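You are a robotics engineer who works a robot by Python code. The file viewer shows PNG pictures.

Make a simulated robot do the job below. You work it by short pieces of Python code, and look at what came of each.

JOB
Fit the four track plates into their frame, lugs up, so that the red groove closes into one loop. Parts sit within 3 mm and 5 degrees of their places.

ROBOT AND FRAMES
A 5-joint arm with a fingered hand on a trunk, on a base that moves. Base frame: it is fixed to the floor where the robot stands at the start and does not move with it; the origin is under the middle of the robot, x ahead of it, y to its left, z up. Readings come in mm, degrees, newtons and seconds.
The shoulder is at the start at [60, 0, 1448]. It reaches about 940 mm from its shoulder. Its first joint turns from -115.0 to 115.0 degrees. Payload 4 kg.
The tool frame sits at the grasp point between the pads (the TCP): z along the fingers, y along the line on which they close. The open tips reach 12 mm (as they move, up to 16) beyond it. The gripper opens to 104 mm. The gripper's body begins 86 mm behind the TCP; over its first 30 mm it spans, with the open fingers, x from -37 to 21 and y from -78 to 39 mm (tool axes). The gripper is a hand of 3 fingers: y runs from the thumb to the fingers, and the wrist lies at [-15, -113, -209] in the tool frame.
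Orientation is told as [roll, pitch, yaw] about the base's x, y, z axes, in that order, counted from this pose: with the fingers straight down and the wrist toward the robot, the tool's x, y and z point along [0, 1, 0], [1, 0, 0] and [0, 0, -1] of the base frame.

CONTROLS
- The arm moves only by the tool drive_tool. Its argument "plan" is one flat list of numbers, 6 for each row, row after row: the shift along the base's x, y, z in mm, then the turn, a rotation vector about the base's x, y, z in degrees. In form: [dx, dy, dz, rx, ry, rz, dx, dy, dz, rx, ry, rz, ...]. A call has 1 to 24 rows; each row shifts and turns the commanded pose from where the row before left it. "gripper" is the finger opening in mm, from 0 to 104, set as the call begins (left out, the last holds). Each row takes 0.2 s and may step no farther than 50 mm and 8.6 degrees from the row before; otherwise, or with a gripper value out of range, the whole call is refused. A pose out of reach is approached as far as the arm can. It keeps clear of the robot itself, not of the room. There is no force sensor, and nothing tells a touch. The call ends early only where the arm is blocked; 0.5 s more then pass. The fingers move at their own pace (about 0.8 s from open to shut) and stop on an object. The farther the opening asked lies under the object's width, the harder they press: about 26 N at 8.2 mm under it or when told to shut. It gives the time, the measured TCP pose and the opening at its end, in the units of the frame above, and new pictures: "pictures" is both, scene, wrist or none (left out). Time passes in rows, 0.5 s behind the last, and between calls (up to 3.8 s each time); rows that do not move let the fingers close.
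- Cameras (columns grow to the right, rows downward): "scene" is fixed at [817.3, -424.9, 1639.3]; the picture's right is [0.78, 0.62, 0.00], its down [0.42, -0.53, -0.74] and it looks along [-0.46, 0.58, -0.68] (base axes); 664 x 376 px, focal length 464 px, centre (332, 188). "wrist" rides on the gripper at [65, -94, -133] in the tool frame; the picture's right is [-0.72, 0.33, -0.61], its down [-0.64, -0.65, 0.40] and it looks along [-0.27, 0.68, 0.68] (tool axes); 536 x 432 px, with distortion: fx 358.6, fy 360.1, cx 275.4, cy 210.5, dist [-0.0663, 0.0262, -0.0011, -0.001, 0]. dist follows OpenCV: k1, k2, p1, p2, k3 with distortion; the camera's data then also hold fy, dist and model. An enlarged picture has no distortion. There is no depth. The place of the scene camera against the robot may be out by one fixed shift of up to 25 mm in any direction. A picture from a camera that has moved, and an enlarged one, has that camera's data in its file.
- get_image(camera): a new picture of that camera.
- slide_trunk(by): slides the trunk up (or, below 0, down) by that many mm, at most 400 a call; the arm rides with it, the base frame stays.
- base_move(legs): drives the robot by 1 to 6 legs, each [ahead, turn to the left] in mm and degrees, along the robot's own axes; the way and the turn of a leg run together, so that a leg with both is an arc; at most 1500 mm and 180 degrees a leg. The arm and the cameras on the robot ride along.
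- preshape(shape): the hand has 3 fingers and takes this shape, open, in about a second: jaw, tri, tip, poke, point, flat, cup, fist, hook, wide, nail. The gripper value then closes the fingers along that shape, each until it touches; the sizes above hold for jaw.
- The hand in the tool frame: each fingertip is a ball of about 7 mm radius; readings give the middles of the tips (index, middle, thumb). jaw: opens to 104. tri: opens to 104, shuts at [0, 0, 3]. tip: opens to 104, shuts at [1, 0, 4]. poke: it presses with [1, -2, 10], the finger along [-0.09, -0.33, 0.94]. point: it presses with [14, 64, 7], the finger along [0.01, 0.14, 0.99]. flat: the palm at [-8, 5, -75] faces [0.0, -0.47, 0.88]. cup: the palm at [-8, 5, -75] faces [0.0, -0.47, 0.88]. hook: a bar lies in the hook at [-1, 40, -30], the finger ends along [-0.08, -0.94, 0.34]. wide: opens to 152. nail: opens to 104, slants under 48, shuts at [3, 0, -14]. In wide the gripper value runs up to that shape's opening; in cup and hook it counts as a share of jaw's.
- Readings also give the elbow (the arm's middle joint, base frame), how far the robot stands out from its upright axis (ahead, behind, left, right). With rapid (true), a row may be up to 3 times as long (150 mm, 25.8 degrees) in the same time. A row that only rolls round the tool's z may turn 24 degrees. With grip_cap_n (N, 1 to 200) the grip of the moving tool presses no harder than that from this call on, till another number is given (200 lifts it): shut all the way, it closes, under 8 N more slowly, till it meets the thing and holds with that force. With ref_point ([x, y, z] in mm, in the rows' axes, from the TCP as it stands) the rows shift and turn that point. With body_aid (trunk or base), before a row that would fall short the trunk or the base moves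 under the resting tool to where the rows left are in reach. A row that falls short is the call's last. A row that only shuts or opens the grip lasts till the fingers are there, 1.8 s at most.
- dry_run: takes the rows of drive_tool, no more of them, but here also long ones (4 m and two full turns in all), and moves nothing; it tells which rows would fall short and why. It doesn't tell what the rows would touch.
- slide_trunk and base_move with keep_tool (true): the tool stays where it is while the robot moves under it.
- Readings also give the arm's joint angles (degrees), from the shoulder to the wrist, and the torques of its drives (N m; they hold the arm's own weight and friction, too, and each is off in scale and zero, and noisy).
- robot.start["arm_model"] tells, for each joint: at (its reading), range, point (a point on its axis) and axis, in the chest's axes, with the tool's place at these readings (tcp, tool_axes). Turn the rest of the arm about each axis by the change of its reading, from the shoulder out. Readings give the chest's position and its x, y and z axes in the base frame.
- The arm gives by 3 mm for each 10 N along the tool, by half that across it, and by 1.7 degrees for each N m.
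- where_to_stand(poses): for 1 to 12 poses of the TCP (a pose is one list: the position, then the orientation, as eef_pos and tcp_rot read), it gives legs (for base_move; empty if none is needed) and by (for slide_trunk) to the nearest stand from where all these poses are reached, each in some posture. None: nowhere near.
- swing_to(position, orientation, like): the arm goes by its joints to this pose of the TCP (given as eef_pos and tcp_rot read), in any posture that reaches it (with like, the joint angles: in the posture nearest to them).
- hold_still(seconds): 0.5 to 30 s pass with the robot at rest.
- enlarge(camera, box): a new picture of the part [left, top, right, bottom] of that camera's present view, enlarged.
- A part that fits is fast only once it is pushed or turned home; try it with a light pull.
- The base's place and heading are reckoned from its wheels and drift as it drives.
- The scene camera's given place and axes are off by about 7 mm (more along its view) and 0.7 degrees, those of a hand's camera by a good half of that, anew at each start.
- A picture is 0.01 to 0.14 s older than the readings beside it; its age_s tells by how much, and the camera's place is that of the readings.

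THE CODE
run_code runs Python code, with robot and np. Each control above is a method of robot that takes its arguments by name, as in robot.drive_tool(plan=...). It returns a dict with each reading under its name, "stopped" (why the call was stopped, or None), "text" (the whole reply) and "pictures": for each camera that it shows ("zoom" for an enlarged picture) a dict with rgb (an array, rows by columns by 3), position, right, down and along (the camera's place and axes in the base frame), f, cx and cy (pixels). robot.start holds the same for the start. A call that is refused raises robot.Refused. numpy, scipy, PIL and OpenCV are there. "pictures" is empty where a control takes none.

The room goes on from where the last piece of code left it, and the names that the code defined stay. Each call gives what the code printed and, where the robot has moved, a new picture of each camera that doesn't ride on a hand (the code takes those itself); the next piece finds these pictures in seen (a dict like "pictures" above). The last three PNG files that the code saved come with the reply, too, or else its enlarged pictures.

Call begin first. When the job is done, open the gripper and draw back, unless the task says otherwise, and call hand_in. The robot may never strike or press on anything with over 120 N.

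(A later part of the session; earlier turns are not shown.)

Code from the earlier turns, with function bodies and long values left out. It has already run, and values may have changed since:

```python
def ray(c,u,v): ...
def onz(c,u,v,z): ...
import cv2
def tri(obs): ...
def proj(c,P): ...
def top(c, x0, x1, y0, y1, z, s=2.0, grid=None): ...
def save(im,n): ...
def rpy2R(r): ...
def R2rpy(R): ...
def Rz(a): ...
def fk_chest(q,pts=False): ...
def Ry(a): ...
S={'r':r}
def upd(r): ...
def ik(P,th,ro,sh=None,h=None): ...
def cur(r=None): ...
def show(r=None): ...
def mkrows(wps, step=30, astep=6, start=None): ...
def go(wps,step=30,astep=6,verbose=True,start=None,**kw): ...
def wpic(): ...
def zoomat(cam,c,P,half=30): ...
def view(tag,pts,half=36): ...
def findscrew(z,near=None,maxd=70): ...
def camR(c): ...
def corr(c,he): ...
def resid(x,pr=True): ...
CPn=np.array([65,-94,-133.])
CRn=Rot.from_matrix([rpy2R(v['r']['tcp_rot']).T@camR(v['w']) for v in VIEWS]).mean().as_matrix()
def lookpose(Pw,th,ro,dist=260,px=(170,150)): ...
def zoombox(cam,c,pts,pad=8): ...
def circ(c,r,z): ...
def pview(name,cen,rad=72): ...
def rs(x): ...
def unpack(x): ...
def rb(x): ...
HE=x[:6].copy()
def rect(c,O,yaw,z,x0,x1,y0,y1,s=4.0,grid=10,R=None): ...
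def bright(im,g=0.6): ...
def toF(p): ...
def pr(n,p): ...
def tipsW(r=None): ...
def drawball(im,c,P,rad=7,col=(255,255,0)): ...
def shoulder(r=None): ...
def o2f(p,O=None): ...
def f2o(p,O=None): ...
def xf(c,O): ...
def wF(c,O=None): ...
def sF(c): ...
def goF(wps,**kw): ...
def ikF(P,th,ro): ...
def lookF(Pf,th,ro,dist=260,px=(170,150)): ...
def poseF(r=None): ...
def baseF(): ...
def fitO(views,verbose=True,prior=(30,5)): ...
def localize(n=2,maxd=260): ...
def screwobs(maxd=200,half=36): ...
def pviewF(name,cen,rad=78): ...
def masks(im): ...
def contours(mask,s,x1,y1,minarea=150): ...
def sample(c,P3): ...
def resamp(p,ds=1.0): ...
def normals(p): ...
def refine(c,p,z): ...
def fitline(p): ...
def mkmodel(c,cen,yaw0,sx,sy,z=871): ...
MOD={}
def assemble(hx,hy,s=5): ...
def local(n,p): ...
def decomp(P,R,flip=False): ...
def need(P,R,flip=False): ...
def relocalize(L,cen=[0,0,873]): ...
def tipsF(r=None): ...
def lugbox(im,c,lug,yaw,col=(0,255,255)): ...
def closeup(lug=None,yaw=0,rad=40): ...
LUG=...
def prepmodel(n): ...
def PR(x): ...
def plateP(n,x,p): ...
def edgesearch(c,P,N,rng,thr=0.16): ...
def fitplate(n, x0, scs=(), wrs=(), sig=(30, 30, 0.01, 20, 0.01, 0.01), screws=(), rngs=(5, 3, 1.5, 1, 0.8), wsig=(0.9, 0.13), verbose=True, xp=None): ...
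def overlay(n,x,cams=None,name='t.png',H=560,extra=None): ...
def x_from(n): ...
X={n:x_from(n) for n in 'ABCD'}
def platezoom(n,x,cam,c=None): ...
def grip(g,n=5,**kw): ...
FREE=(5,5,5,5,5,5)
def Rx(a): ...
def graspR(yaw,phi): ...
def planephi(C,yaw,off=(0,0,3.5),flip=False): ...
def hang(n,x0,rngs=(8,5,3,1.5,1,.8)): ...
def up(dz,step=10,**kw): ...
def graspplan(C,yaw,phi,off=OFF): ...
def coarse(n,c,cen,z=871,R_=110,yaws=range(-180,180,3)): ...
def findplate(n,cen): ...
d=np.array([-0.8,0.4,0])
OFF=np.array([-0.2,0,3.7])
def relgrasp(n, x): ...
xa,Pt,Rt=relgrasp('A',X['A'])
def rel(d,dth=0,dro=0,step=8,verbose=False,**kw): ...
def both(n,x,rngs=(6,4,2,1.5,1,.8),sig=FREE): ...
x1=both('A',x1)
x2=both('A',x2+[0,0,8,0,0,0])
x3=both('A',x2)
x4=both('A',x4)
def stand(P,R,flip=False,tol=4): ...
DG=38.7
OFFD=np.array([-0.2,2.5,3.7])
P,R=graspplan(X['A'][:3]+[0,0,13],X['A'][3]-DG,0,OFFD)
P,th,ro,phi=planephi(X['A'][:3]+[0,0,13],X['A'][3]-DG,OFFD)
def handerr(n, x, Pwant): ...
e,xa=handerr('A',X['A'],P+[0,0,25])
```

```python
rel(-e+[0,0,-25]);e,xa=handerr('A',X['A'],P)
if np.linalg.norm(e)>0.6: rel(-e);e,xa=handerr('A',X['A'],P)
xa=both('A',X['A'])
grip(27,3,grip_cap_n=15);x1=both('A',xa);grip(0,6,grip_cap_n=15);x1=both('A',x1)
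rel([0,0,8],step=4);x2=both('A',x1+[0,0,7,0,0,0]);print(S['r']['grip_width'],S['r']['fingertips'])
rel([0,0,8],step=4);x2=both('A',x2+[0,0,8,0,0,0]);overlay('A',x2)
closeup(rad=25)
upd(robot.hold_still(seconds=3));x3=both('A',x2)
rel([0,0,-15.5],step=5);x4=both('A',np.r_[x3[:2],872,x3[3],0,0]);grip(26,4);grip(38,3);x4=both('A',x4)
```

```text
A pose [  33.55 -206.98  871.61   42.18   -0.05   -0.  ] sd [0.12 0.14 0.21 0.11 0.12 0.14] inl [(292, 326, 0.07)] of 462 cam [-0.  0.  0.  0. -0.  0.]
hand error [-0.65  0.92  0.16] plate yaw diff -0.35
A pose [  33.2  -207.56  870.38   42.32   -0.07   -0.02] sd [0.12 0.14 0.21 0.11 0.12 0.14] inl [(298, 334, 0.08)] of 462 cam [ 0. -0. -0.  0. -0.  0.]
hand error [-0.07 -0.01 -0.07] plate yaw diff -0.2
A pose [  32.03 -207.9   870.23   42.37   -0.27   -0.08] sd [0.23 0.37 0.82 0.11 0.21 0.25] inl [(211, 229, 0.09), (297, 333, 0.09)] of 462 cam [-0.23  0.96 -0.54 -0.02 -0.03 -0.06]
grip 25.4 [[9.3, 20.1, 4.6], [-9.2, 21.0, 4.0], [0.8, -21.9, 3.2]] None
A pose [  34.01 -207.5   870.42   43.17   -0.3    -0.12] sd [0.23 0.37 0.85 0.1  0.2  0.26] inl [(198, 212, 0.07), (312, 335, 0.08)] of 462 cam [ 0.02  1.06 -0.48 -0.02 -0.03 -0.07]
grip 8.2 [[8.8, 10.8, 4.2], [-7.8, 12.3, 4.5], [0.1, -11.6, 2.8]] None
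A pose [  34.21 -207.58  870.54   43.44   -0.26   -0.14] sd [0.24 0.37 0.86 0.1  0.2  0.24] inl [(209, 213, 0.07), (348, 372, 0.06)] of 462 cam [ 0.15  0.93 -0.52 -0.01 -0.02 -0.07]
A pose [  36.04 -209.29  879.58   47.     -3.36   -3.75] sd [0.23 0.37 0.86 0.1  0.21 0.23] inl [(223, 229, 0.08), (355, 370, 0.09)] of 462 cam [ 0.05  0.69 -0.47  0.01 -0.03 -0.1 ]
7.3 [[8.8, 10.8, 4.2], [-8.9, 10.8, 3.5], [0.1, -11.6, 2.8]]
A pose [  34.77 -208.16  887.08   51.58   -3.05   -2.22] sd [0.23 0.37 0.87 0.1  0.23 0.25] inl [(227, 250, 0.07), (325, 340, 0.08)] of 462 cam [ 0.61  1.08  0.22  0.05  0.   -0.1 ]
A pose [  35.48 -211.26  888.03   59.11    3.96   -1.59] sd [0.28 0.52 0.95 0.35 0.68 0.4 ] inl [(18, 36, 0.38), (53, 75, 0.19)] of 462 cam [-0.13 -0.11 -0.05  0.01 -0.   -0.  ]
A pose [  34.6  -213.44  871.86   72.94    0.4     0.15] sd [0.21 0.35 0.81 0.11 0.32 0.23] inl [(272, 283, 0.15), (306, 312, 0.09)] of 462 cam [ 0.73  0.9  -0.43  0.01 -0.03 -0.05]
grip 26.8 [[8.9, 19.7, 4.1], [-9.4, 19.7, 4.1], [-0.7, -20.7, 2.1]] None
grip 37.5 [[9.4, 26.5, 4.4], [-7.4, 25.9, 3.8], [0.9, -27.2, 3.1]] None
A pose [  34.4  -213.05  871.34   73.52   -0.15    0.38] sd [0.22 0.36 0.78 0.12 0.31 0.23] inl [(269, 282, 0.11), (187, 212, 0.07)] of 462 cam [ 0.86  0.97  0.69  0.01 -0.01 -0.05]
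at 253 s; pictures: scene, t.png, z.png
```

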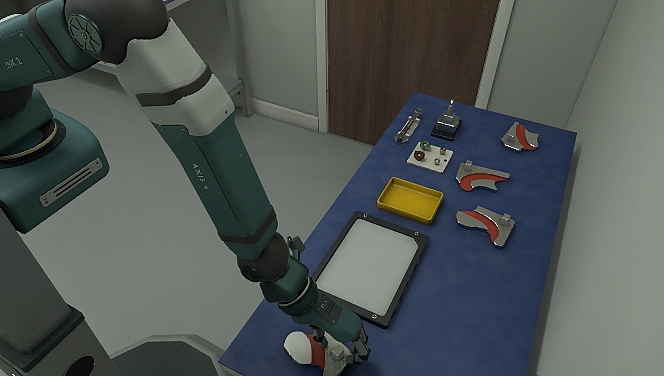

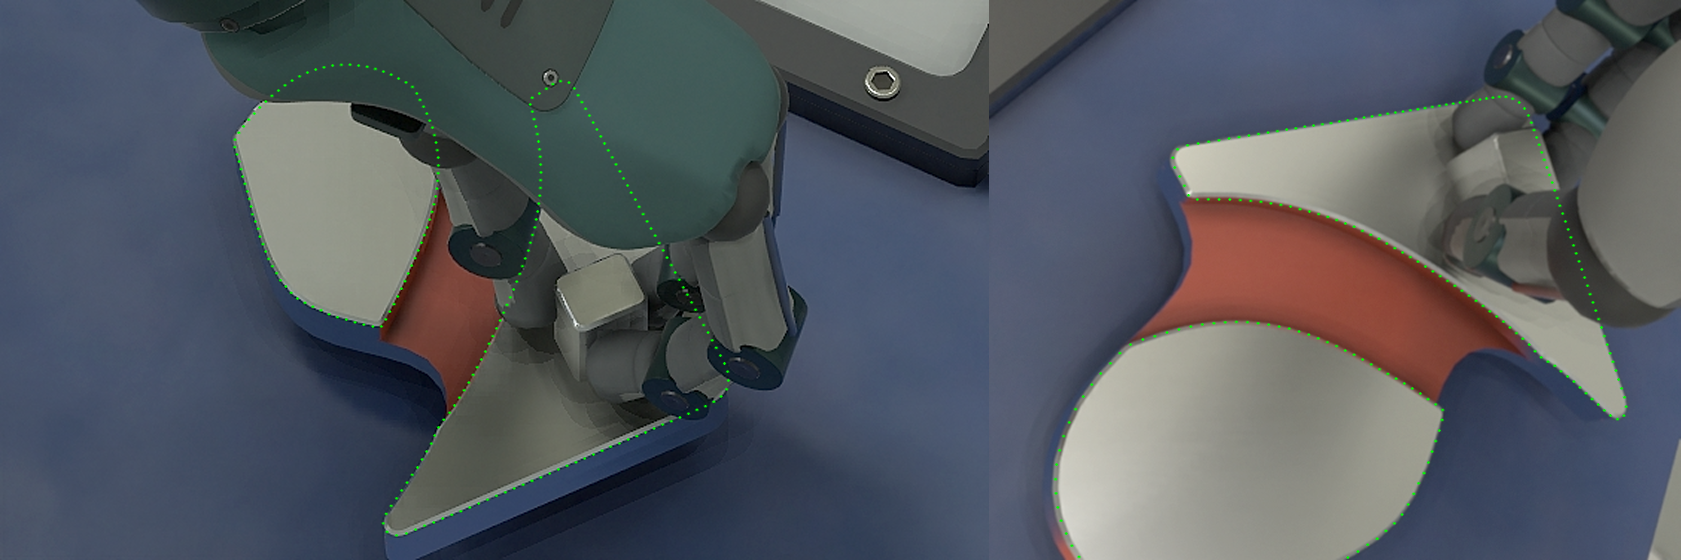

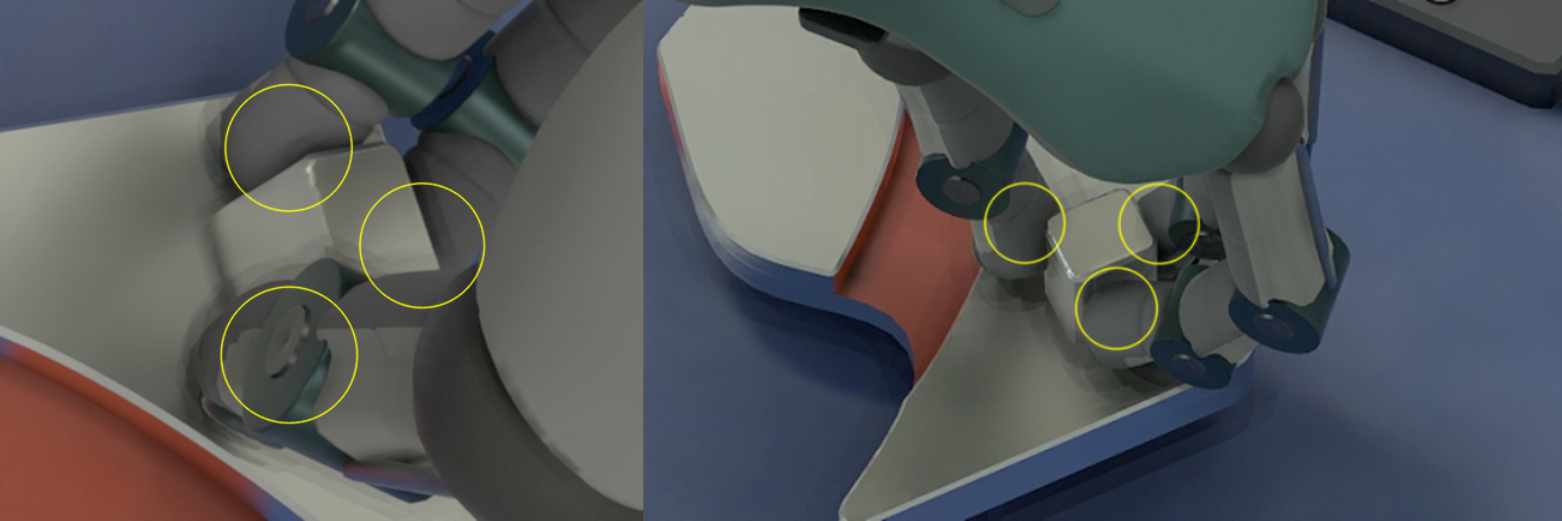

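```python
rel([0,0,40],step=10)
goF([([-20,-120,1010],30,0)])
upd(robot.preshape(shape='jaw'));grip(34,5)
X['A']=findplate('A',[10,-190])
OFFJ=np.array([-2.5,0,4.0])
P,R=graspplan(X['A'][:3]+[0,0,13.5],X['A'][3]-90,30,OFFJ);stand(P,R)
w=relocalize([(5,0,330,(170,150))])
P,th,ro,phi=planephi(X['A'][:3]+[0,0,13.5],X['A'][3]-90,OFFJ);print(P,th,ro,phi)
goF([(P+[0,0,100],th,ro),(P+[0,0,50],th,ro),(P+[0,0,25],th,ro)])
e,xa=handerr('A',X['A'],P+[0,0,25]);overlay('A',xa);closeup(xa[:3]+[0,0,20],xa[3]);
```

```text
t 255.8 pos [504.9, -71.4, 1008.6] rot [0.0, 6.9, 21.7] grip 37.7 q [74.3, 37.5, 0.0, 115.1, 0.0, -2.7, 0.1] stopped None
   err [-1.7  1.3 -1.4] [ 0.04 -0.09  0.04]
grip 32.3 [[5.7, 24.5, 4.3], [-11.4, 23.3, 3.9], [0.3, -25.2, 2.7]] None
coarse [  35. -213.  871.   72.    0.    0.]
A pose [  34.4  -212.88  871.     73.41    0.      0.  ] sd [0.06 0.09 0.01 0.09 0.01 0.01] inl [(389, 408, 0.11)] of 462 cam [0. 0. 0. 0. 0. 0.]
{'drive': np.float64(0.9), 'rad': 440, 'th': np.float64(46.24), 'ro': np.float64(43.81), 'az': np.float64(16.98), 'q1': np.float64(71.3)} [array([-530.5, -482.4, 1279.5]), np.float64(88.2), array([-528.7, -422.4, 1279.5])]
odo corr [ 1.16 -1.22  0.  ] sd [0.99 1.07 0.12] chi2 0.4 n [3]
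odo corr [ 0. -0. -0.] sd [0.99 1.07 0.12] chi2 0.4 n [3]
base [array([-528.1, -481.2, 1280.1]), np.float64(88.2), array([-526.2, -421.2, 1280.1])]
[  34.44530499 -212.720516    889.21433716] 46.26112012050961 43.86559613164657 30.04425479824612
t 268.0 pos [570.6, -155.5, 913.5] rot [30.0, 0.1, -8.6] grip 32.3 q [71.0, 59.3, 0.0, 105.9, 0.0, -31.4, 43.9] stopped None
   err [-1.3  0.5 -0.7] [-0.03  0.11  0.12]
A pose [  35.35 -212.12  871.15   73.23    0.01   -0.06] sd [0.14 0.09 0.28 0.11 0.15 0.13] inl [(253, 263, 0.07)] of 462 cam [ 0.  0. -0. -0. -0. -0.]
hand error [-3.54 -0.97 -0.48] plate yaw diff -0.18
at 268 s; pictures: scene, t.png, z.png
```

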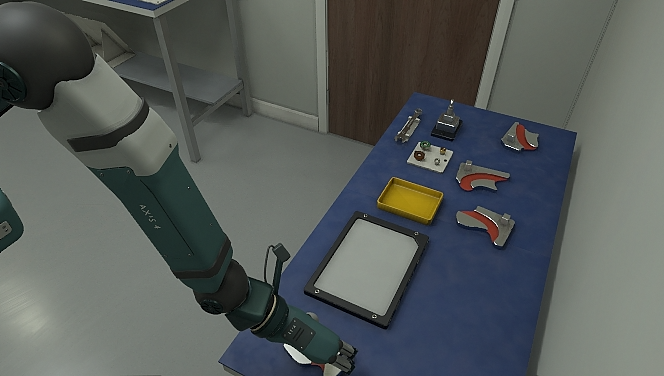

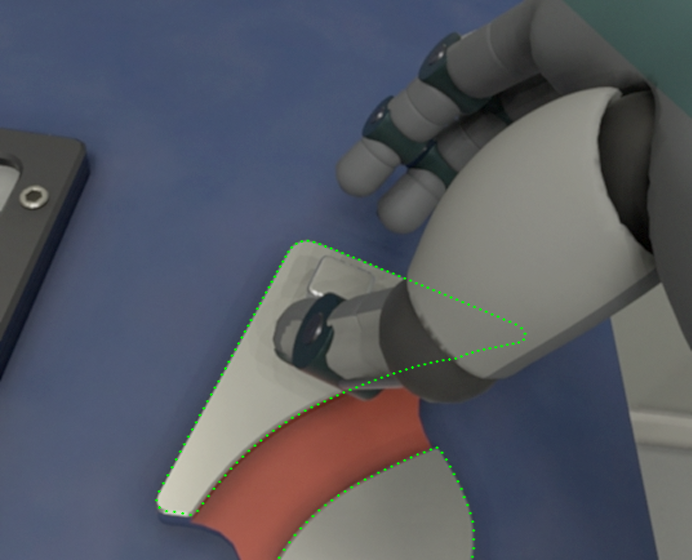

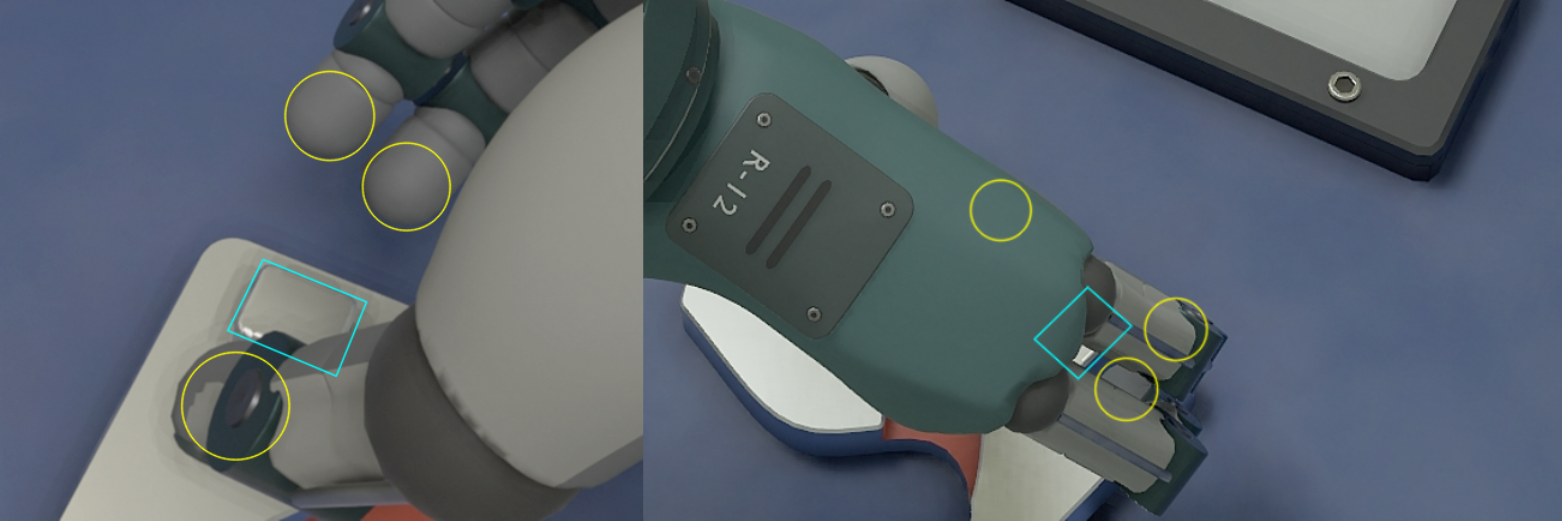

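```python
MNT=corr(dict(position=CPn,right=CRn[:,0],down=CRn[:,1],along=CRn[:,2]),HE)
def toolfrom(c):
    Rt=camR(c)@camR(MNT).T;return c['position']-Rt@MNT['position'],Rt
def inhand(n,x,rngs=(6,4,2,1.5,1,.8),tag=''):
    zw=platezoom(n,x,'wrist');xx=fitplate(n,x,[],[zw],sig=FREE,wsig=(0.01,0.01),rngs=rngs,verbose=False)
    Pt,Rt=toolfrom(zw);cy=np.degrees(np.arctan2(Rt[1,1],Rt[0,1]))
    er=(proj(zw,plateP(n,xx,MOD[n]['p'])));good=edgesearch(zw,plateP(n,xx,MOD[n]['p']),MOD[n]['n']@PR(xx).T,0.5)[1].sum()
    print(tag,'t',S['r']['t'],'lug-tcp(fwd,left,up)',(Rz(-cy)@(xx[:3]-Pt)).round(1),'relyaw',round((xx[3]-cy+180)%360-180,2),'tilt(close,perp)',(Rz(-cy)@[xx[4],xx[5],0])[:2].round(1),'z',round(xx[2],1),'w',S['r']['grip_width'],'tips',[t[1] for t in S['r']['fingertips']],'n',good)
    S['hold']=(Rt.T@(xx[:3]-Pt),Rt.T@PR(xx));return xx
rel(-e+[0,0,-25]);e,xa=handerr('A',X['A'],P)
if np.linalg.norm(e)>0.6: rel(-e);e,xa=handerr('A',X['A'],P)
x1=inhand('A',xa,tag='open')
for cap in (2,4,8):
    upd(robot.drive_tool(plan=[0]*(6*(12 if cap==2 else 5)),gripper=0,grip_cap_n=cap));x1=inhand('A',x1,tag='cap%d'%cap)
rel([0,0,6],step=3);x2=inhand('A',x1+[0,0,5,0,0,0],tag='up6')
rel([0,0,6],step=3);x2=inhand('A',x2+[0,0,5,0,0,0],tag='up12');overlay('A',x2);closeup(rad=25)
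upd(robot.hold_still(seconds=3));x3=inhand('A',x2,tag='hold')
rel([0,0,-12],step=4);x4=inhand('A',np.r_[x3[:2],872,x3[3],0,0],tag='down');grip(22,4);grip(34,3);x4=inhand('A',x4,tag='open')
```

```text
A pose [  35.28 -212.07  871.68   73.28    0.01   -0.03] sd [0.14 0.1  0.29 0.12 0.15 0.14] inl [(230, 243, 0.08)] of 462 cam [ 0.  0.  0. -0.  0. -0.]
hand error [ 0.23  0.37 -0.14] plate yaw diff -0.13
open t 269.2 lug-tcp(fwd,left,up) [ -0.1  -0.6 -17.9] relyaw 89.68 tilt(close,perp) [ 0.  -0.3] z 871.8 w 32.3 tips [24.5, 23.3, -25.2] n 243
cap2 t 272.2 lug-tcp(fwd,left,up) [ -2.6  -0.8 -19.7] relyaw 90.13 tilt(close,perp) [-0.7  1.3] z 870.0 w 16.4 tips [6.7, 18.8, -18.7] n 239
cap4 t 273.3 lug-tcp(fwd,left,up) [ -2.5  -1.  -19.6] relyaw 89.89 tilt(close,perp) [-0.5  1.4] z 870.0 w 16.2 tips [6.7, 18.8, -17.1] n 240
cap8 t 274.4 lug-tcp(fwd,left,up) [ -2.4  -0.9 -19.7] relyaw 89.64 tilt(close,perp) [-0.2  1.5] z 870.0 w 15.2 tips [7.2, 18.8, -17.1] n 247
up6 t 275.3 lug-tcp(fwd,left,up) [ -2.  -0. -21.] relyaw 87.66 tilt(close,perp) [3.6 1. ] z 873.7 w 14.5 tips [7.0, 19.7, -17.1] n 256
up12 t 276.1 lug-tcp(fwd,left,up) [  1.7  -7.1 -30.7] relyaw 80.54 tilt(close,perp) [-0.6 -0.3] z 871.2 w 7.6 tips [4.7, 14.5, -11.4] n 277
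hold t 279.3 lug-tcp(fwd,left,up) [  0.1  -6.7 -31.6] relyaw 80.79 tilt(close,perp) [-1.3 -0. ] z 870.7 w 0.1 tips [3.1, 10.1, -5.6] n 279
down t 280.3 lug-tcp(fwd,left,up) [ -0.3  -7.  -28.9] relyaw 80.81 tilt(close,perp) [-1.2 -0. ] z 869.9 w 0.0 tips [3.8, 10.1, -3.6] n 282
grip 22.5 [[5.9, 17.8, 4.0], [-10.6, 18.0, 3.7], [0.7, -18.8, 2.5]] None
grip 33.6 [[6.3, 24.2, 4.2], [-10.7, 24.2, 3.6], [-0.6, -24.7, 3.7]] None
open t 283.0 lug-tcp(fwd,left,up) [ -2.1  -3.9 -19.6] relyaw 84.09 tilt(close,perp) [-1.6  3. ] z 869.7 w 33.6 tips [24.2, 24.2, -24.7] n 34
at 283 s; pictures: scene, t.png, z.png
```

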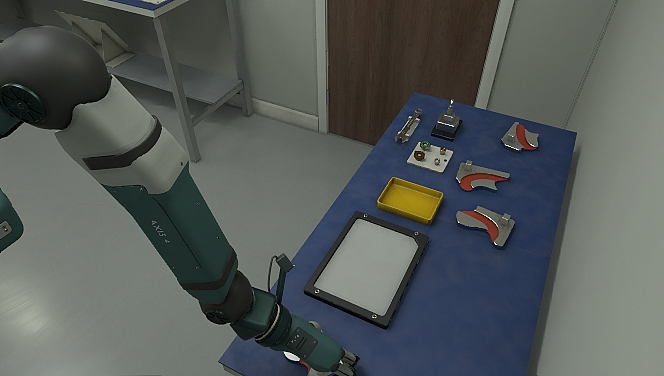

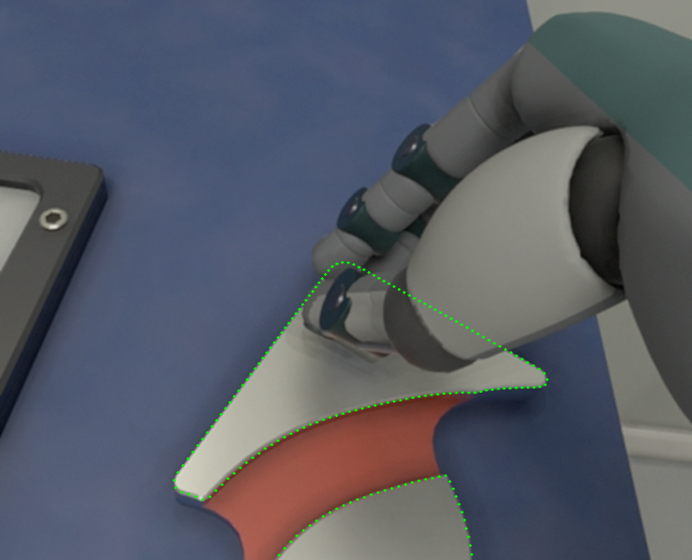

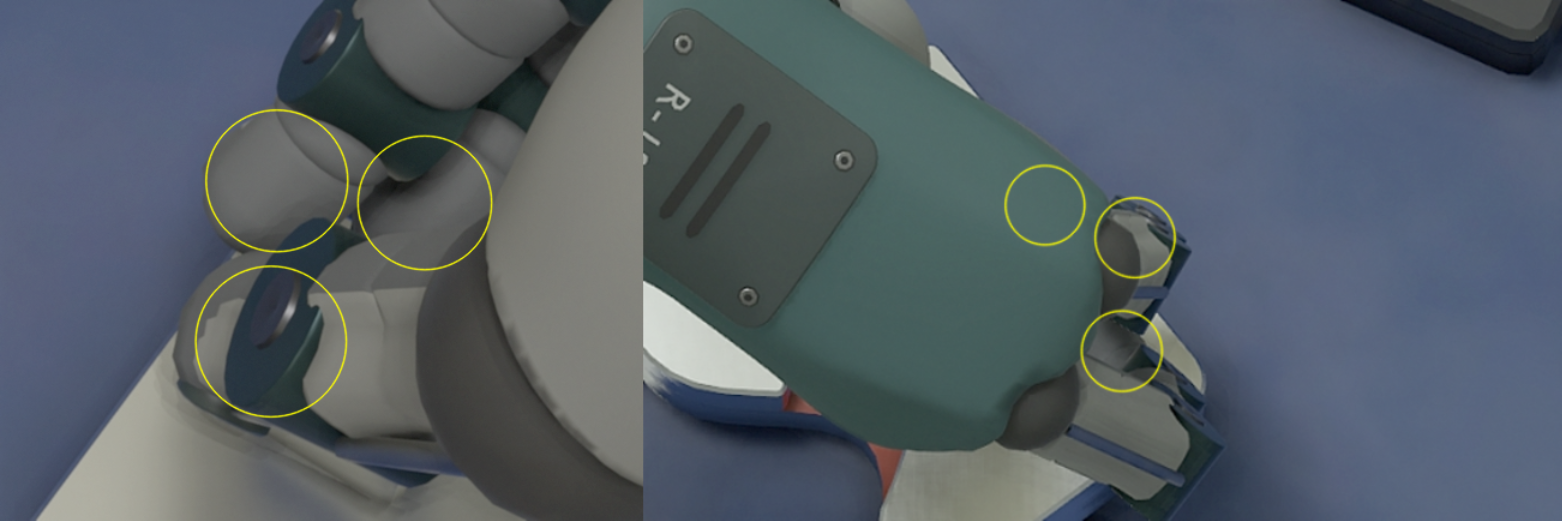

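```python
rel([0,0,45],step=10,grip_cap_n=200)
goF([([-20,-120,1010],30,0)])
X['A']=findplate('A',[10,-190]);overlay('A',X['A'])
sh=baseF()[2]
# same joints as in the loaded lift (radius from shoulder 567, z 905), here over the empty frame
az=np.radians(36);Pq=np.r_[sh[:2]+567*np.array([np.cos(az),np.sin(az)]),889];print(Pq)
Pq2=Pq+[0,0,0]
goF([(Pq+[0,0,60],37.8,13.7),(Pq+[0,0,8],37.8,13.7)])
for k in range(2):
    rel([0,0,8],step=4);print(S['r']['joint angles'],S['r']['joint torques'])
for k in range(3):
    upd(robot.hold_still(seconds=0.5));print(S['r']['joint torques'])
rel([0,0,-8],step=4);print(S['r']['joint angles'],S['r']['joint torques'])
rel([0,0,8],step=4);print(S['r']['joint angles'],S['r']['joint torques'])
rel([0,0,90],step=30)
```

```text
t 287.6 pos [506.4, -71.0, 1011.0] rot [0.0, 6.7, 37.1] grip 33.6 q [58.9, 44.5, 0.0, 99.4, 0.0, 5.8, 0.0] stopped None
   err [1.1 0.6 1. ] [ 0.18 -0.24 -0.22]
coarse [  22. -230.  871.   57.    0.    0.]
A pose [  21.56 -230.28  871.     57.65   -0.      0.  ] sd [0.07 0.1  0.01 0.1  0.01 0.01] inl [(315, 391, 0.2)] of 462 cam [0. 0. 0. 0. 0. 0.]
[-68.90902978 -90.70689296 889.        ]
t 289.6 pos [452.9, -48.6, 896.4] rot [8.2, 0.3, 30.6] grip 33.6 q [54.7, 57.7, 0.0, 105.2, 0.0, -20.2, 13.5] stopped None
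   err [ 0.   0.7 -0.6] [-0.28  0.19 -0.04]
[54.7, 56.5, 0.0, 105.7, 0.0, -19.6, 13.5] [-0.25, -20.07, 0.14, -4.18, -0.05, -0.59, 0.02]
[54.7, 55.2, 0.0, 106.5, 0.0, -19.0, 13.5] [-0.04, -19.71, -0.03, -4.88, -0.07, -0.57, 0.03]
[0.1, -19.24, -0.28, -4.3, 0.0, -0.71, 0.09]
[-0.17, -19.46, -0.18, -4.6, -0.04, -0.67, 0.0]
[0.06, -19.51, 0.1, -4.14, -0.09, -0.7, 0.01]
[54.7, 56.6, 0.0, 105.8, 0.0, -19.7, 13.5] [-0.38, -19.34, 0.01, -4.7, -0.06, -0.78, 0.0]
[54.7, 55.3, 0.0, 106.3, 0.0, -19.0, 13.6] [0.17, -19.64, 0.28, -4.26, 0.02, -0.61, -0.05]
at 295 s; pictures: scene, t.png
```

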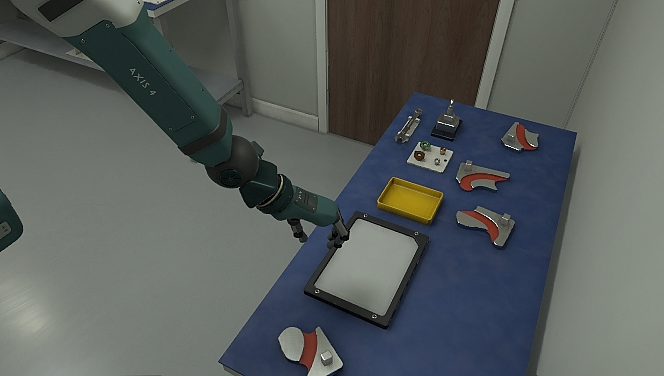

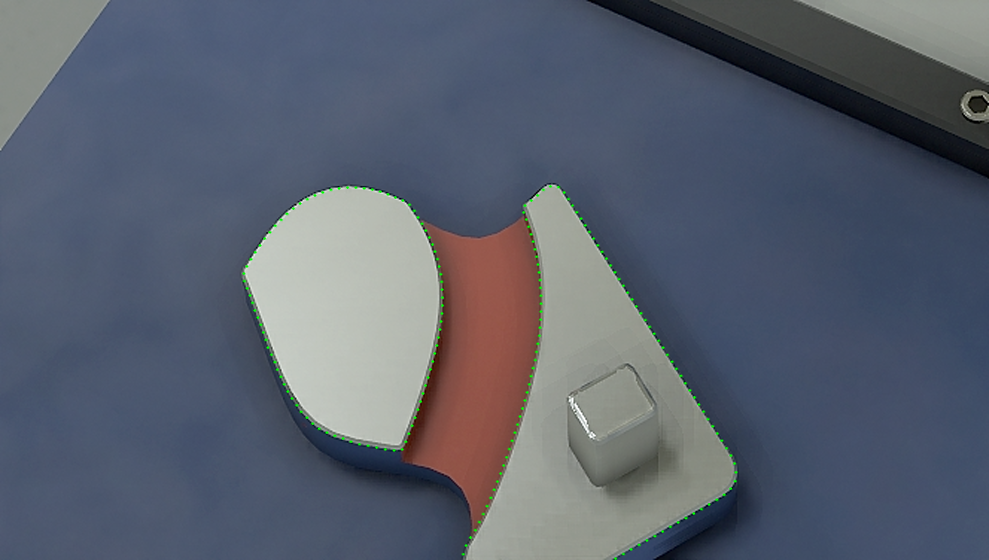

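```python
def com(n):
    s=2;o=np.zeros((600,600),np.uint8);g=o.copy()
    f=lambda p:((p-LUG[n][:2])[:,::-1]*s+300).round().astype(np.int32)
    cv2.fillPoly(o,[f(MOD[n]['out'])],1);cv2.fillPoly(g,[f(p) for p in MOD[n]['cs']],1)
    h=np.where(g,11,np.where(o,5,0))/s/s;I,J=np.indices(h.shape);V=h.sum()+13.6*17*20
    return np.array([((I-300)/s*h).sum()/V,((J-300)/s*h).sum()/V]),V*2.7e-3
for n in 'ABCD': print(n,com(n))
OFFT=np.array([0,0,3.6])
def approach(n,x,c,h,off,opening,pre=None):
    P,th,ro,phi=planephi(x[:3]+[0,0,h],c,off);print('grasp',P.round(1),round(th,1),round(ro,1),'phi',round(phi,1))
    goF((pre or [])+[(P+[0,0,100],th,ro),(P+[0,0,50],th,ro),(P+[0,0,27],th,ro)],gripper=opening,verbose=False)
    e,xa=handerr(n,x,P+[0,0,27]);assert np.linalg.norm(e)<8 and abs(xa[3]-x[3])<2 and edgecount(n,xa)>120,'plate not where expected'
    rel(-e+[0,0,-27]);e,xa=handerr(n,x,P)
    if np.linalg.norm(e)>0.7 and np.linalg.norm(e)<5: rel(-e);e,xa=handerr(n,x,P)
    return P,th,ro,xa
def edgecount(n,x,c=None):
    c=c or S['fitcams'][-1];return int(edgesearch(c,plateP(n,x,MOD[n]['p']),MOD[n]['n']@PR(x).T,0.5)[1].sum())
def pivot(C0,c0,C1,c1,off=OFFT,dc=3,ds=8):
    k=int(max(1,np.ceil(abs(c1-c0)/dc),np.ceil(np.linalg.norm(np.array(C1)-C0)/ds)));wp=[]
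    for i in range(k+1):
        f=i/k;P,th,ro,phi=planephi(np.array(C0)+(np.array(C1)-C0)*f,c0+(c1-c0)*f,off);wp.append((f2o(P),th,ro))
    st=(wp[0][0],ik(*wp[0])[0],wp[0][1],wp[0][2])
    return go(wp[1:],step=50,astep=12,start=st,verbose=False)
upd(robot.preshape(shape='tip'));grip(34,5)
xA=X['A'].copy();P,th,ro,xa=approach('A',xA,xA[3],14.5,OFFT,34,pre=[([-20,-160,1000],40,-20)])
x1=inhand('A',xa,tag='open');closeup(rad=30);
```

```text
A (array([-15.20983412,  27.53687069]), np.float64(198.08415000000002))
B (array([ 17.74053587, -28.12716696]), np.float64(206.83350000000002))
C (array([14.43724498, 28.61694939]), np.float64(209.26552500000003))
D (array([-14.55972903, -26.02142413]), np.float64(215.12655))
grip 35.6 [[0.4, 24.0, 4.4], [-8.7, -3.8, -47.1], [1.0, -24.1, 2.9]] None
grasp [  19.9 -229.2  888.5] 48.4 -48.1 phi -33.8
A pose [  20.27 -228.61  871.29   57.84   -0.06   -0.04] sd [0.21 0.14 0.15 0.14 0.09 0.12] inl [(400, 433, 0.12)] of 462 cam [-0.  0.  0.  0. -0.  0.]
hand error [ 0.25 -3.2   0.29] plate yaw diff 0.19
A pose [  21.26 -228.11  872.16   57.77   -0.04    0.01] sd [0.23 0.2  0.14 0.19 0.09 0.13] inl [(374, 407, 0.14)] of 462 cam [-0.  0.  0.  0.  0.  0.]
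hand error [ 0.33 -0.57 -0.09] plate yaw diff 0.11
open t 304.5 lug-tcp(fwd,left,up) [  0.3  -1.1 -17.4] relyaw 0.6 tilt(close,perp) [0.1 0.3] z 872.2 w 35.6 tips [24.0, -3.8, -24.1] n 401
at 305 s; pictures: scene, z.png
```

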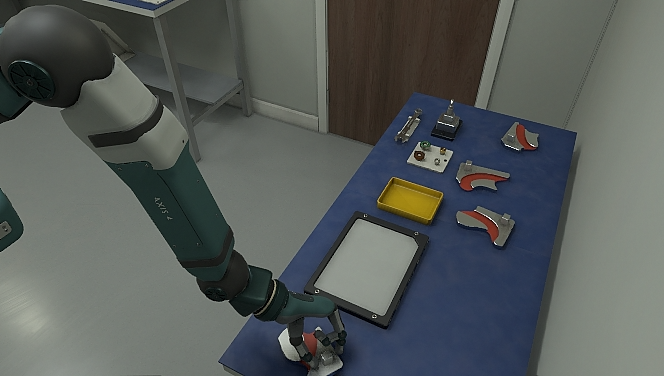

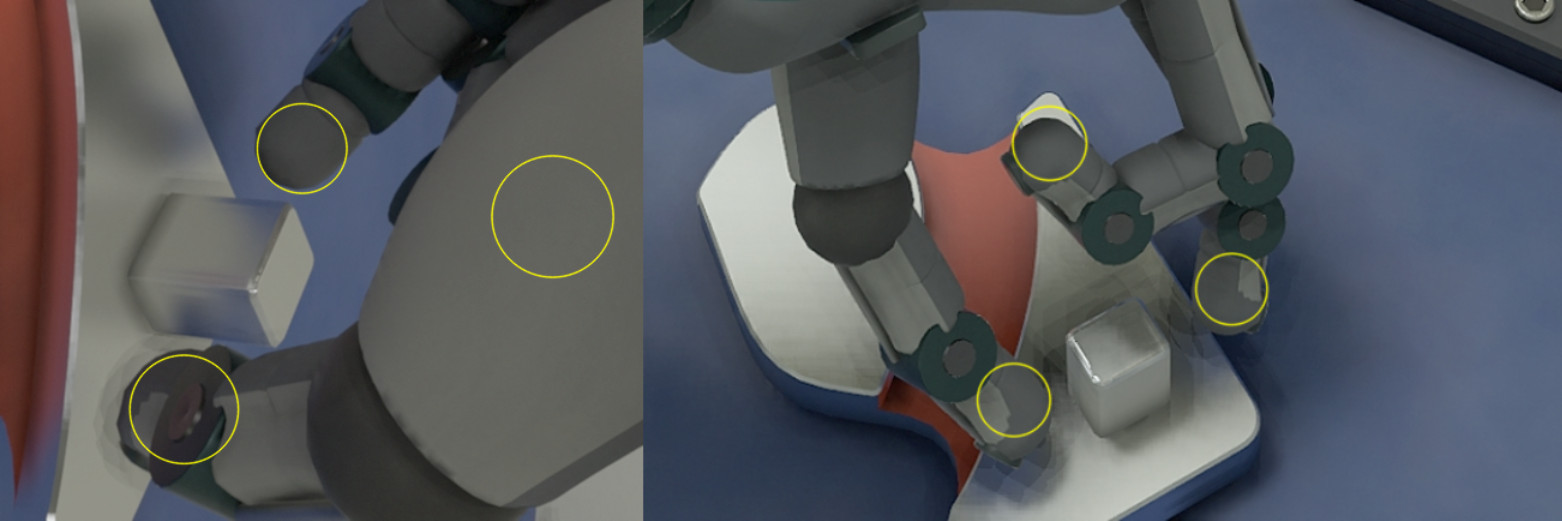

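```python
upd(robot.drive_tool(plan=[0]*30,gripper=0,grip_cap_n=14));x1=inhand('A',x1,tag='shut')
C=xA[:3]+[0,0,14.5];c=xA[3]
for c2,dz in ((45,1.5),(28,0),(12,0)):
    C2=C+[0,0,dz];pivot(C,c,C2,c2);x1=inhand('A',x1+[0,0,0,c2-c,0,0],tag='c%d'%c2,rngs=(9,6,4,2,1.5,1,.8));C,c=C2,c2
    if edgecount('A',x1)<150: break
overlay('A',x1)
rel([0,0,-1.5]);grip(24,4);grip(36,3);x1=inhand('A',x1,tag='open');print(x1)
```

```text
shut t 306.9 lug-tcp(fwd,left,up) [ -0.3  -1.  -17.3] relyaw 0.38 tilt(close,perp) [-0.1  0. ] z 872.2 w 13.2 tips [11.7, -2.7, -14.7] n 422
c45 t 308.4 lug-tcp(fwd,left,up) [  0.1  -1.  -18.3] relyaw 1.98 tilt(close,perp) [-0.6 -0.5] z 871.8 w 13.0 tips [11.7, -2.1, -14.7] n 416
c28 t 310.1 lug-tcp(fwd,left,up) [  0.4  -0.3 -18.5] relyaw 2.28 tilt(close,perp) [-0.2 -0.8] z 871.1 w 12.5 tips [11.7, -2.1, -13.9] n 417
c12 t 311.7 lug-tcp(fwd,left,up) [  0.8   0.8 -18.7] relyaw 0.41 tilt(close,perp) [-0.1 -0.9] z 872.2 w 12.5 tips [11.7, -2.1, -13.6] n 421
grip 25.0 [[-0.3, 18.5, 3.2], [-8.2, -4.4, -47.7], [1.2, -18.9, 1.5]] None
grip 33.0 [[-0.2, 25.0, 3.9], [-8.0, -4.0, -47.5], [0.5, -26.1, 2.9]] None
open t 315.7 lug-tcp(fwd,left,up) [  0.8   0.2 -18.3] relyaw 0.24 tilt(close,perp) [ 0.  -0.3] z 871.4 w 33.0 tips [25.0, -4.0, -26.1] n 413
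[  19.94959182 -229.78606792  871.37482243   12.24065674    0.0732805    -0.33384029]
at 316 s; pictures: scene, t.png
```

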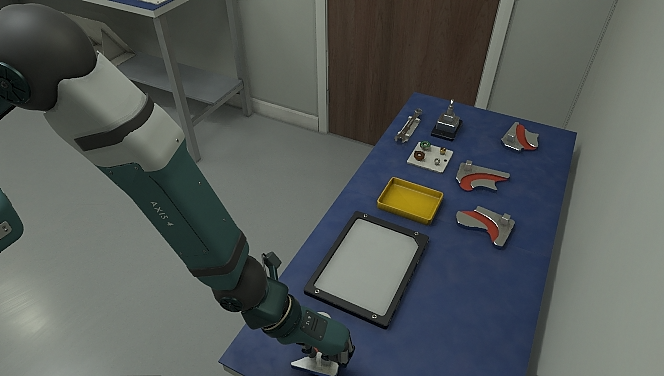

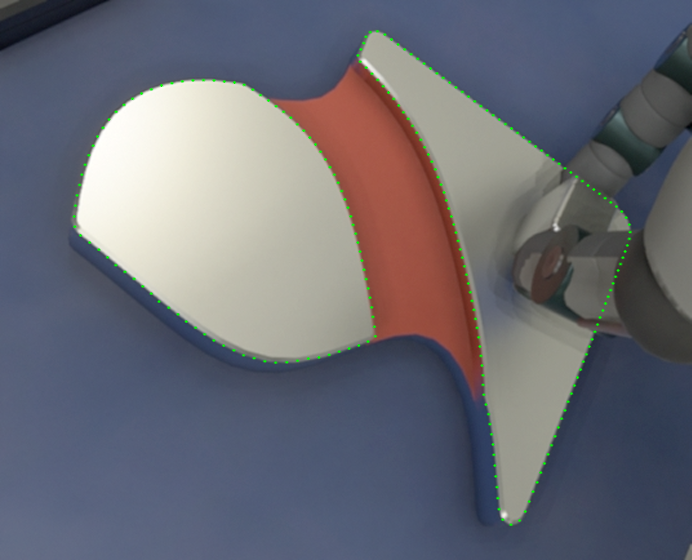

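```python
X['A']=np.r_[x1[:2],871,x1[3],0,0]
rel([0,0,50],step=15,grip_cap_n=200)
upd(robot.preshape(shape='jaw'));grip(25,6)
OFF1=np.array([2.8,0,3.6])
xA=X['A'].copy();P,th,ro,phi=planephi(xA[:3]+[0,0,15.7],xA[3]-12,OFF1);print(phi)
goF([(P+[0,0,27],th,ro)],verbose=False)
e,xa=handerr('A',xA,P+[0,0,27]);assert np.linalg.norm(e)<8
rel(-e+[0,0,-12]);e,xa=handerr('A',xA,P+[0,0,15]);rel(-e+[0,0,-15]);e,xa=handerr('A',xA,P)
x1=inhand('A',xa,tag='open')
def lifttest(n,x1,cap,steps=(5,5,5,5),holds=(2,3),g=0):
    upd(robot.drive_tool(plan=[0]*30,gripper=g,grip_cap_n=cap));x=inhand(n,x1,tag='shut');h0=S['hold'][0].copy();ok=True
    for dz in steps:
        rel([0,0,dz],step=3);x=inhand(n,x+[0,0,dz,0,0,0],tag='up',rngs=(8,6,4,2,1.5,1,.8))
        if np.linalg.norm(S['hold'][0]-h0)>6 or edgecount(n,x)<100: ok=False;break
    if ok:
        for s_ in holds:
            upd(robot.hold_still(seconds=s_));x=inhand(n,x,tag='hold',rngs=(8,6,4,2,1.5,1,.8))
    print('lowest top point',plateP(n,x,MOD[n]['p'])[:,2].min().round(1),'ok',ok)
    overlay(n,x);closeup(rad=25);return x,ok
def setdown(n,x,zf=871.5,op=34):
    dz=x[2]-zf
    if dz>0.5 and edgecount(n,x)>100: rel([0,0,-dz],step=4);x=inhand(n,np.r_[x[:2],zf,x[3],0,0],tag='down',rngs=(8,6,4,2,1.5,1,.8))
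    grip(25,4);grip(op,3);return inhand(n,x,tag='open',rngs=(8,6,4,2,1.5,1,.8))
x2,ok=lifttest('A',x1,20)
x4=setdown('A',x2)
```

```text
grip 24.7 [[6.3, 19.1, 3.8], [-12.0, 19.8, 4.1], [-0.2, -21.6, 2.6]] None
12.757592426733456
A pose [  22.57 -230.03  871.23   12.19    0.03   -0.06] sd [0.11 0.09 0.19 0.09 0.14 0.12] inl [(430, 434, 0.08)] of 462 cam [-0.  0. -0. -0. -0. -0.]
hand error [-2.63 -1.71 -0.48] plate yaw diff -0.05
A pose [  21.99 -229.97  870.71   12.17    0.03   -0.07] sd [0.11 0.09 0.18 0.09 0.13 0.11] inl [(427, 435, 0.07)] of 462 cam [-0.  0. -0. -0. -0. -0.]
hand error [-0.67  0.22  0.35] plate yaw diff -0.07
A pose [  22.02 -230.    870.74   12.17    0.05   -0.05] sd [0.11 0.09 0.17 0.09 0.13 0.11] inl [(418, 429, 0.07)] of 462 cam [-0.  0. -0. -0.  0. -0.]
hand error [ 0.41 -0.64 -0.06] plate yaw diff -0.07
open t 323.4 lug-tcp(fwd,left,up) [ -0.3   4.1 -18.7] relyaw 12.17 tilt(close,perp) [ 0.4 -0.1] z 870.5 w 24.7 tips [19.1, 19.3, -21.6] n 428
shut t 325.2 lug-tcp(fwd,left,up) [  2.5   2.8 -18.8] relyaw 7.11 tilt(close,perp) [ 0.3 -0.2] z 870.6 w 5.8 tips [13.2, -1.2, -12.2] n 413
up t 326.5 lug-tcp(fwd,left,up) [  1.7   1.8 -18.9] relyaw -0.74 tilt(close,perp) [-2.8  1.6] z 874.4 w 4.9 tips [12.0, -1.6, -12.1] n 409
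up t 328.1 lug-tcp(fwd,left,up) [  3.2   4.5 -19.8] relyaw 30.27 tilt(close,perp) [-3.3 -4.3] z 880.4 w 1.2 tips [11.6, 2.4, -8.8] n 419
up t 329.0 lug-tcp(fwd,left,up) [  1.5   6.3 -20.3] relyaw 67.89 tilt(close,perp) [  4.5 -10.9] z 884.6 w 0.1 tips [4.1, 4.0, -4.8] n 241
up t 329.9 lug-tcp(fwd,left,up) [  1.8   5.4 -20.1] relyaw 64.22 tilt(close,perp) [ 6.9 -8.5] z 888.2 w 0.3 tips [6.2, 2.8, -5.1] n 317
hold t 331.9 lug-tcp(fwd,left,up) [ -1.5  -5.2 -21.2] relyaw 54.73 tilt(close,perp) [4.3 3.8] z 887.9 w 0.3 tips [-4.6, 7.1, 0.9] n 28
hold t 334.9 lug-tcp(fwd,left,up) [ -1.7  -6.  -20.7] relyaw 54.17 tilt(close,perp) [4.4 4.1] z 888.4 w 0.3 tips [-4.6, 7.1, 0.9] n 40
lowest top point 885.1 ok True
grip 23.0 [[5.9, 20.3, 4.2], [-11.2, 20.1, 4.3], [-0.9, -20.1, 2.7]] None
grip 33.0 [[6.6, 22.7, 4.2], [-10.8, 24.5, 3.7], [0.1, -25.3, 3.4]] None
open t 338.1 lug-tcp(fwd,left,up) [ -0.8  -4.7 -20.4] relyaw 53.33 tilt(close,perp) [2.2 5.6] z 888.8 w 33.0 tips [22.7, 24.5, -25.3] n 35
at 338 s; pictures: scene, t.png, z.png
```

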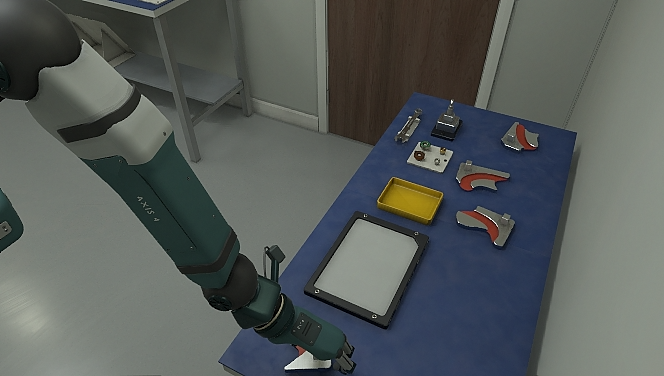

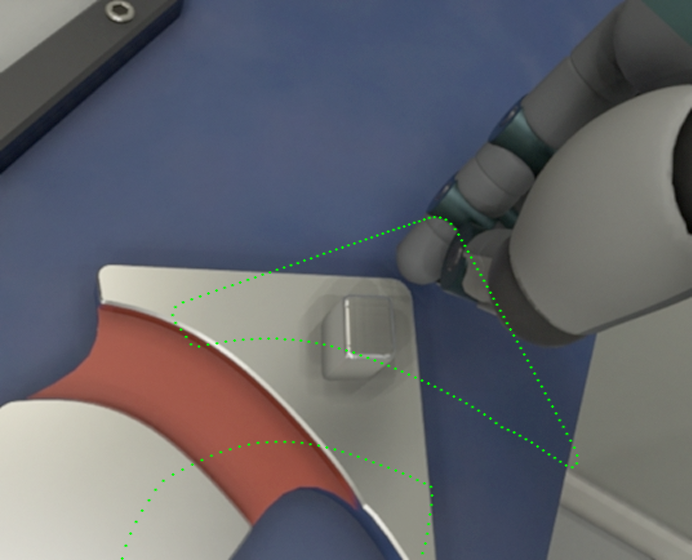

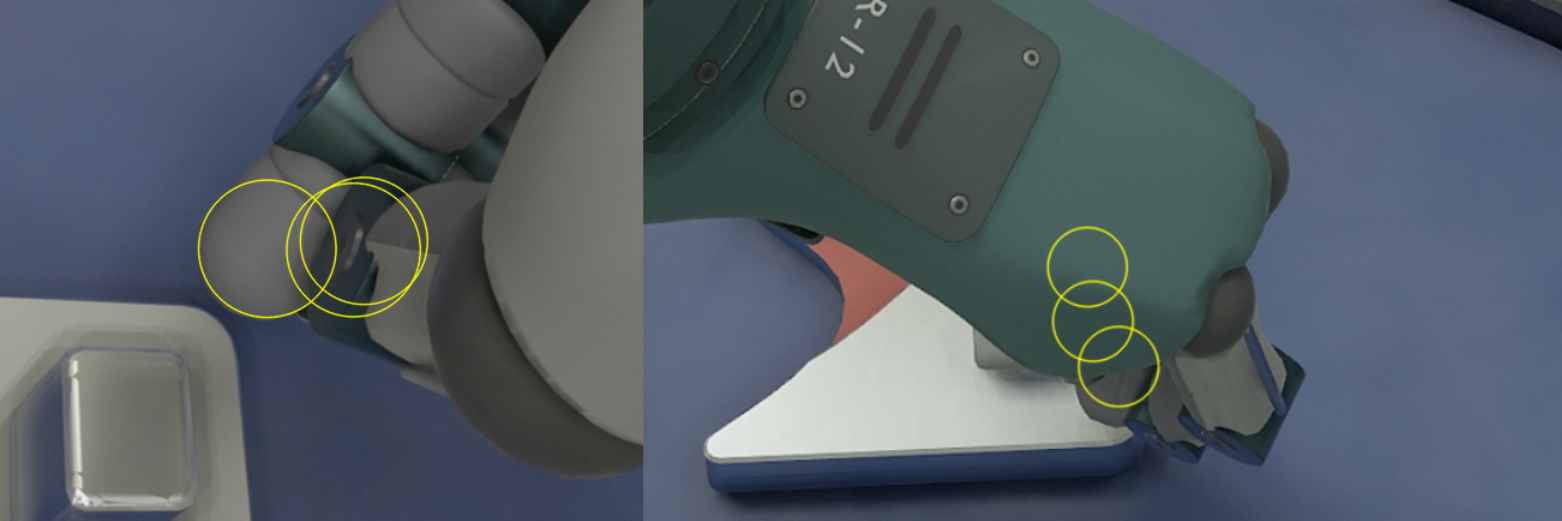

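```python
rel([0,0,45],step=15,grip_cap_n=200)
goF([([-20,-100,1010],30,0)],verbose=False)
X['A']=findplate('A',[10,-210]);overlay('A',X['A'])
upd(robot.preshape(shape='tip'));grip(34,5)
def turnplate(n,x,c0,dyaw,dxy=(0,0),op=34,pre=None,cap=14,seg=16):
    P,th,ro,xa=approach(n,x,c0,14.5,OFFT,op,pre=pre)
    x1=inhand(n,xa,tag='open')
    upd(robot.drive_tool(plan=[0]*30,gripper=0,grip_cap_n=cap));x1=inhand(n,x1,tag='shut');h0=S['hold'][0].copy()
    C=x[:3]+[0,0,14.5];c=c0;k=int(max(1,np.ceil(abs(dyaw)/seg),np.ceil(np.hypot(*dxy)/50)))
    for i in range(k):
        dC=np.array([dxy[0]/k,dxy[1]/k,1.0 if i==0 else 0]);pivot(C,c,C+dC,c+dyaw/k)
        x1=inhand(n,x1+[dC[0],dC[1],0,dyaw/k,0,0],tag='step',rngs=(9,6,4,2,1.5,1,.8));C=C+dC;c+=dyaw/k
        if edgecount(n,x1)<100: print('LOST');break
    rel([0,0,-1.0]);upd(robot.drive_tool(plan=[0]*24,gripper=op-8));upd(robot.drive_tool(plan=[0]*12,gripper=op));x1=inhand(n,x1,tag='open')
    overlay(n,x1);rel([0,0,50],step=15,grip_cap_n=200)
    return np.r_[x1[:2],871,x1[3],0,0]
print(baseF())
```

```text
coarse [   4. -228.  871.   30.    0.    0.]
A pose [   3.97 -228.55  871.     29.86    0.      0.  ] sd [0.05 0.08 0.01 0.08 0.01 0.01] inl [(413, 462, 0.13)] of 462 cam [0. 0. 0. 0. 0. 0.]
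grip 34.5 [[-0.7, 23.9, 3.4], [-8.8, -3.7, -46.9], [0.7, -24.4, 3.1]] None
(array([-529.36293672, -483.96659584, 1280.6       ]), np.float64(88.24233963883289), array([-527.52260778, -423.99482591, 1280.6       ]))
at 344 s; pictures: scene, t.png
```

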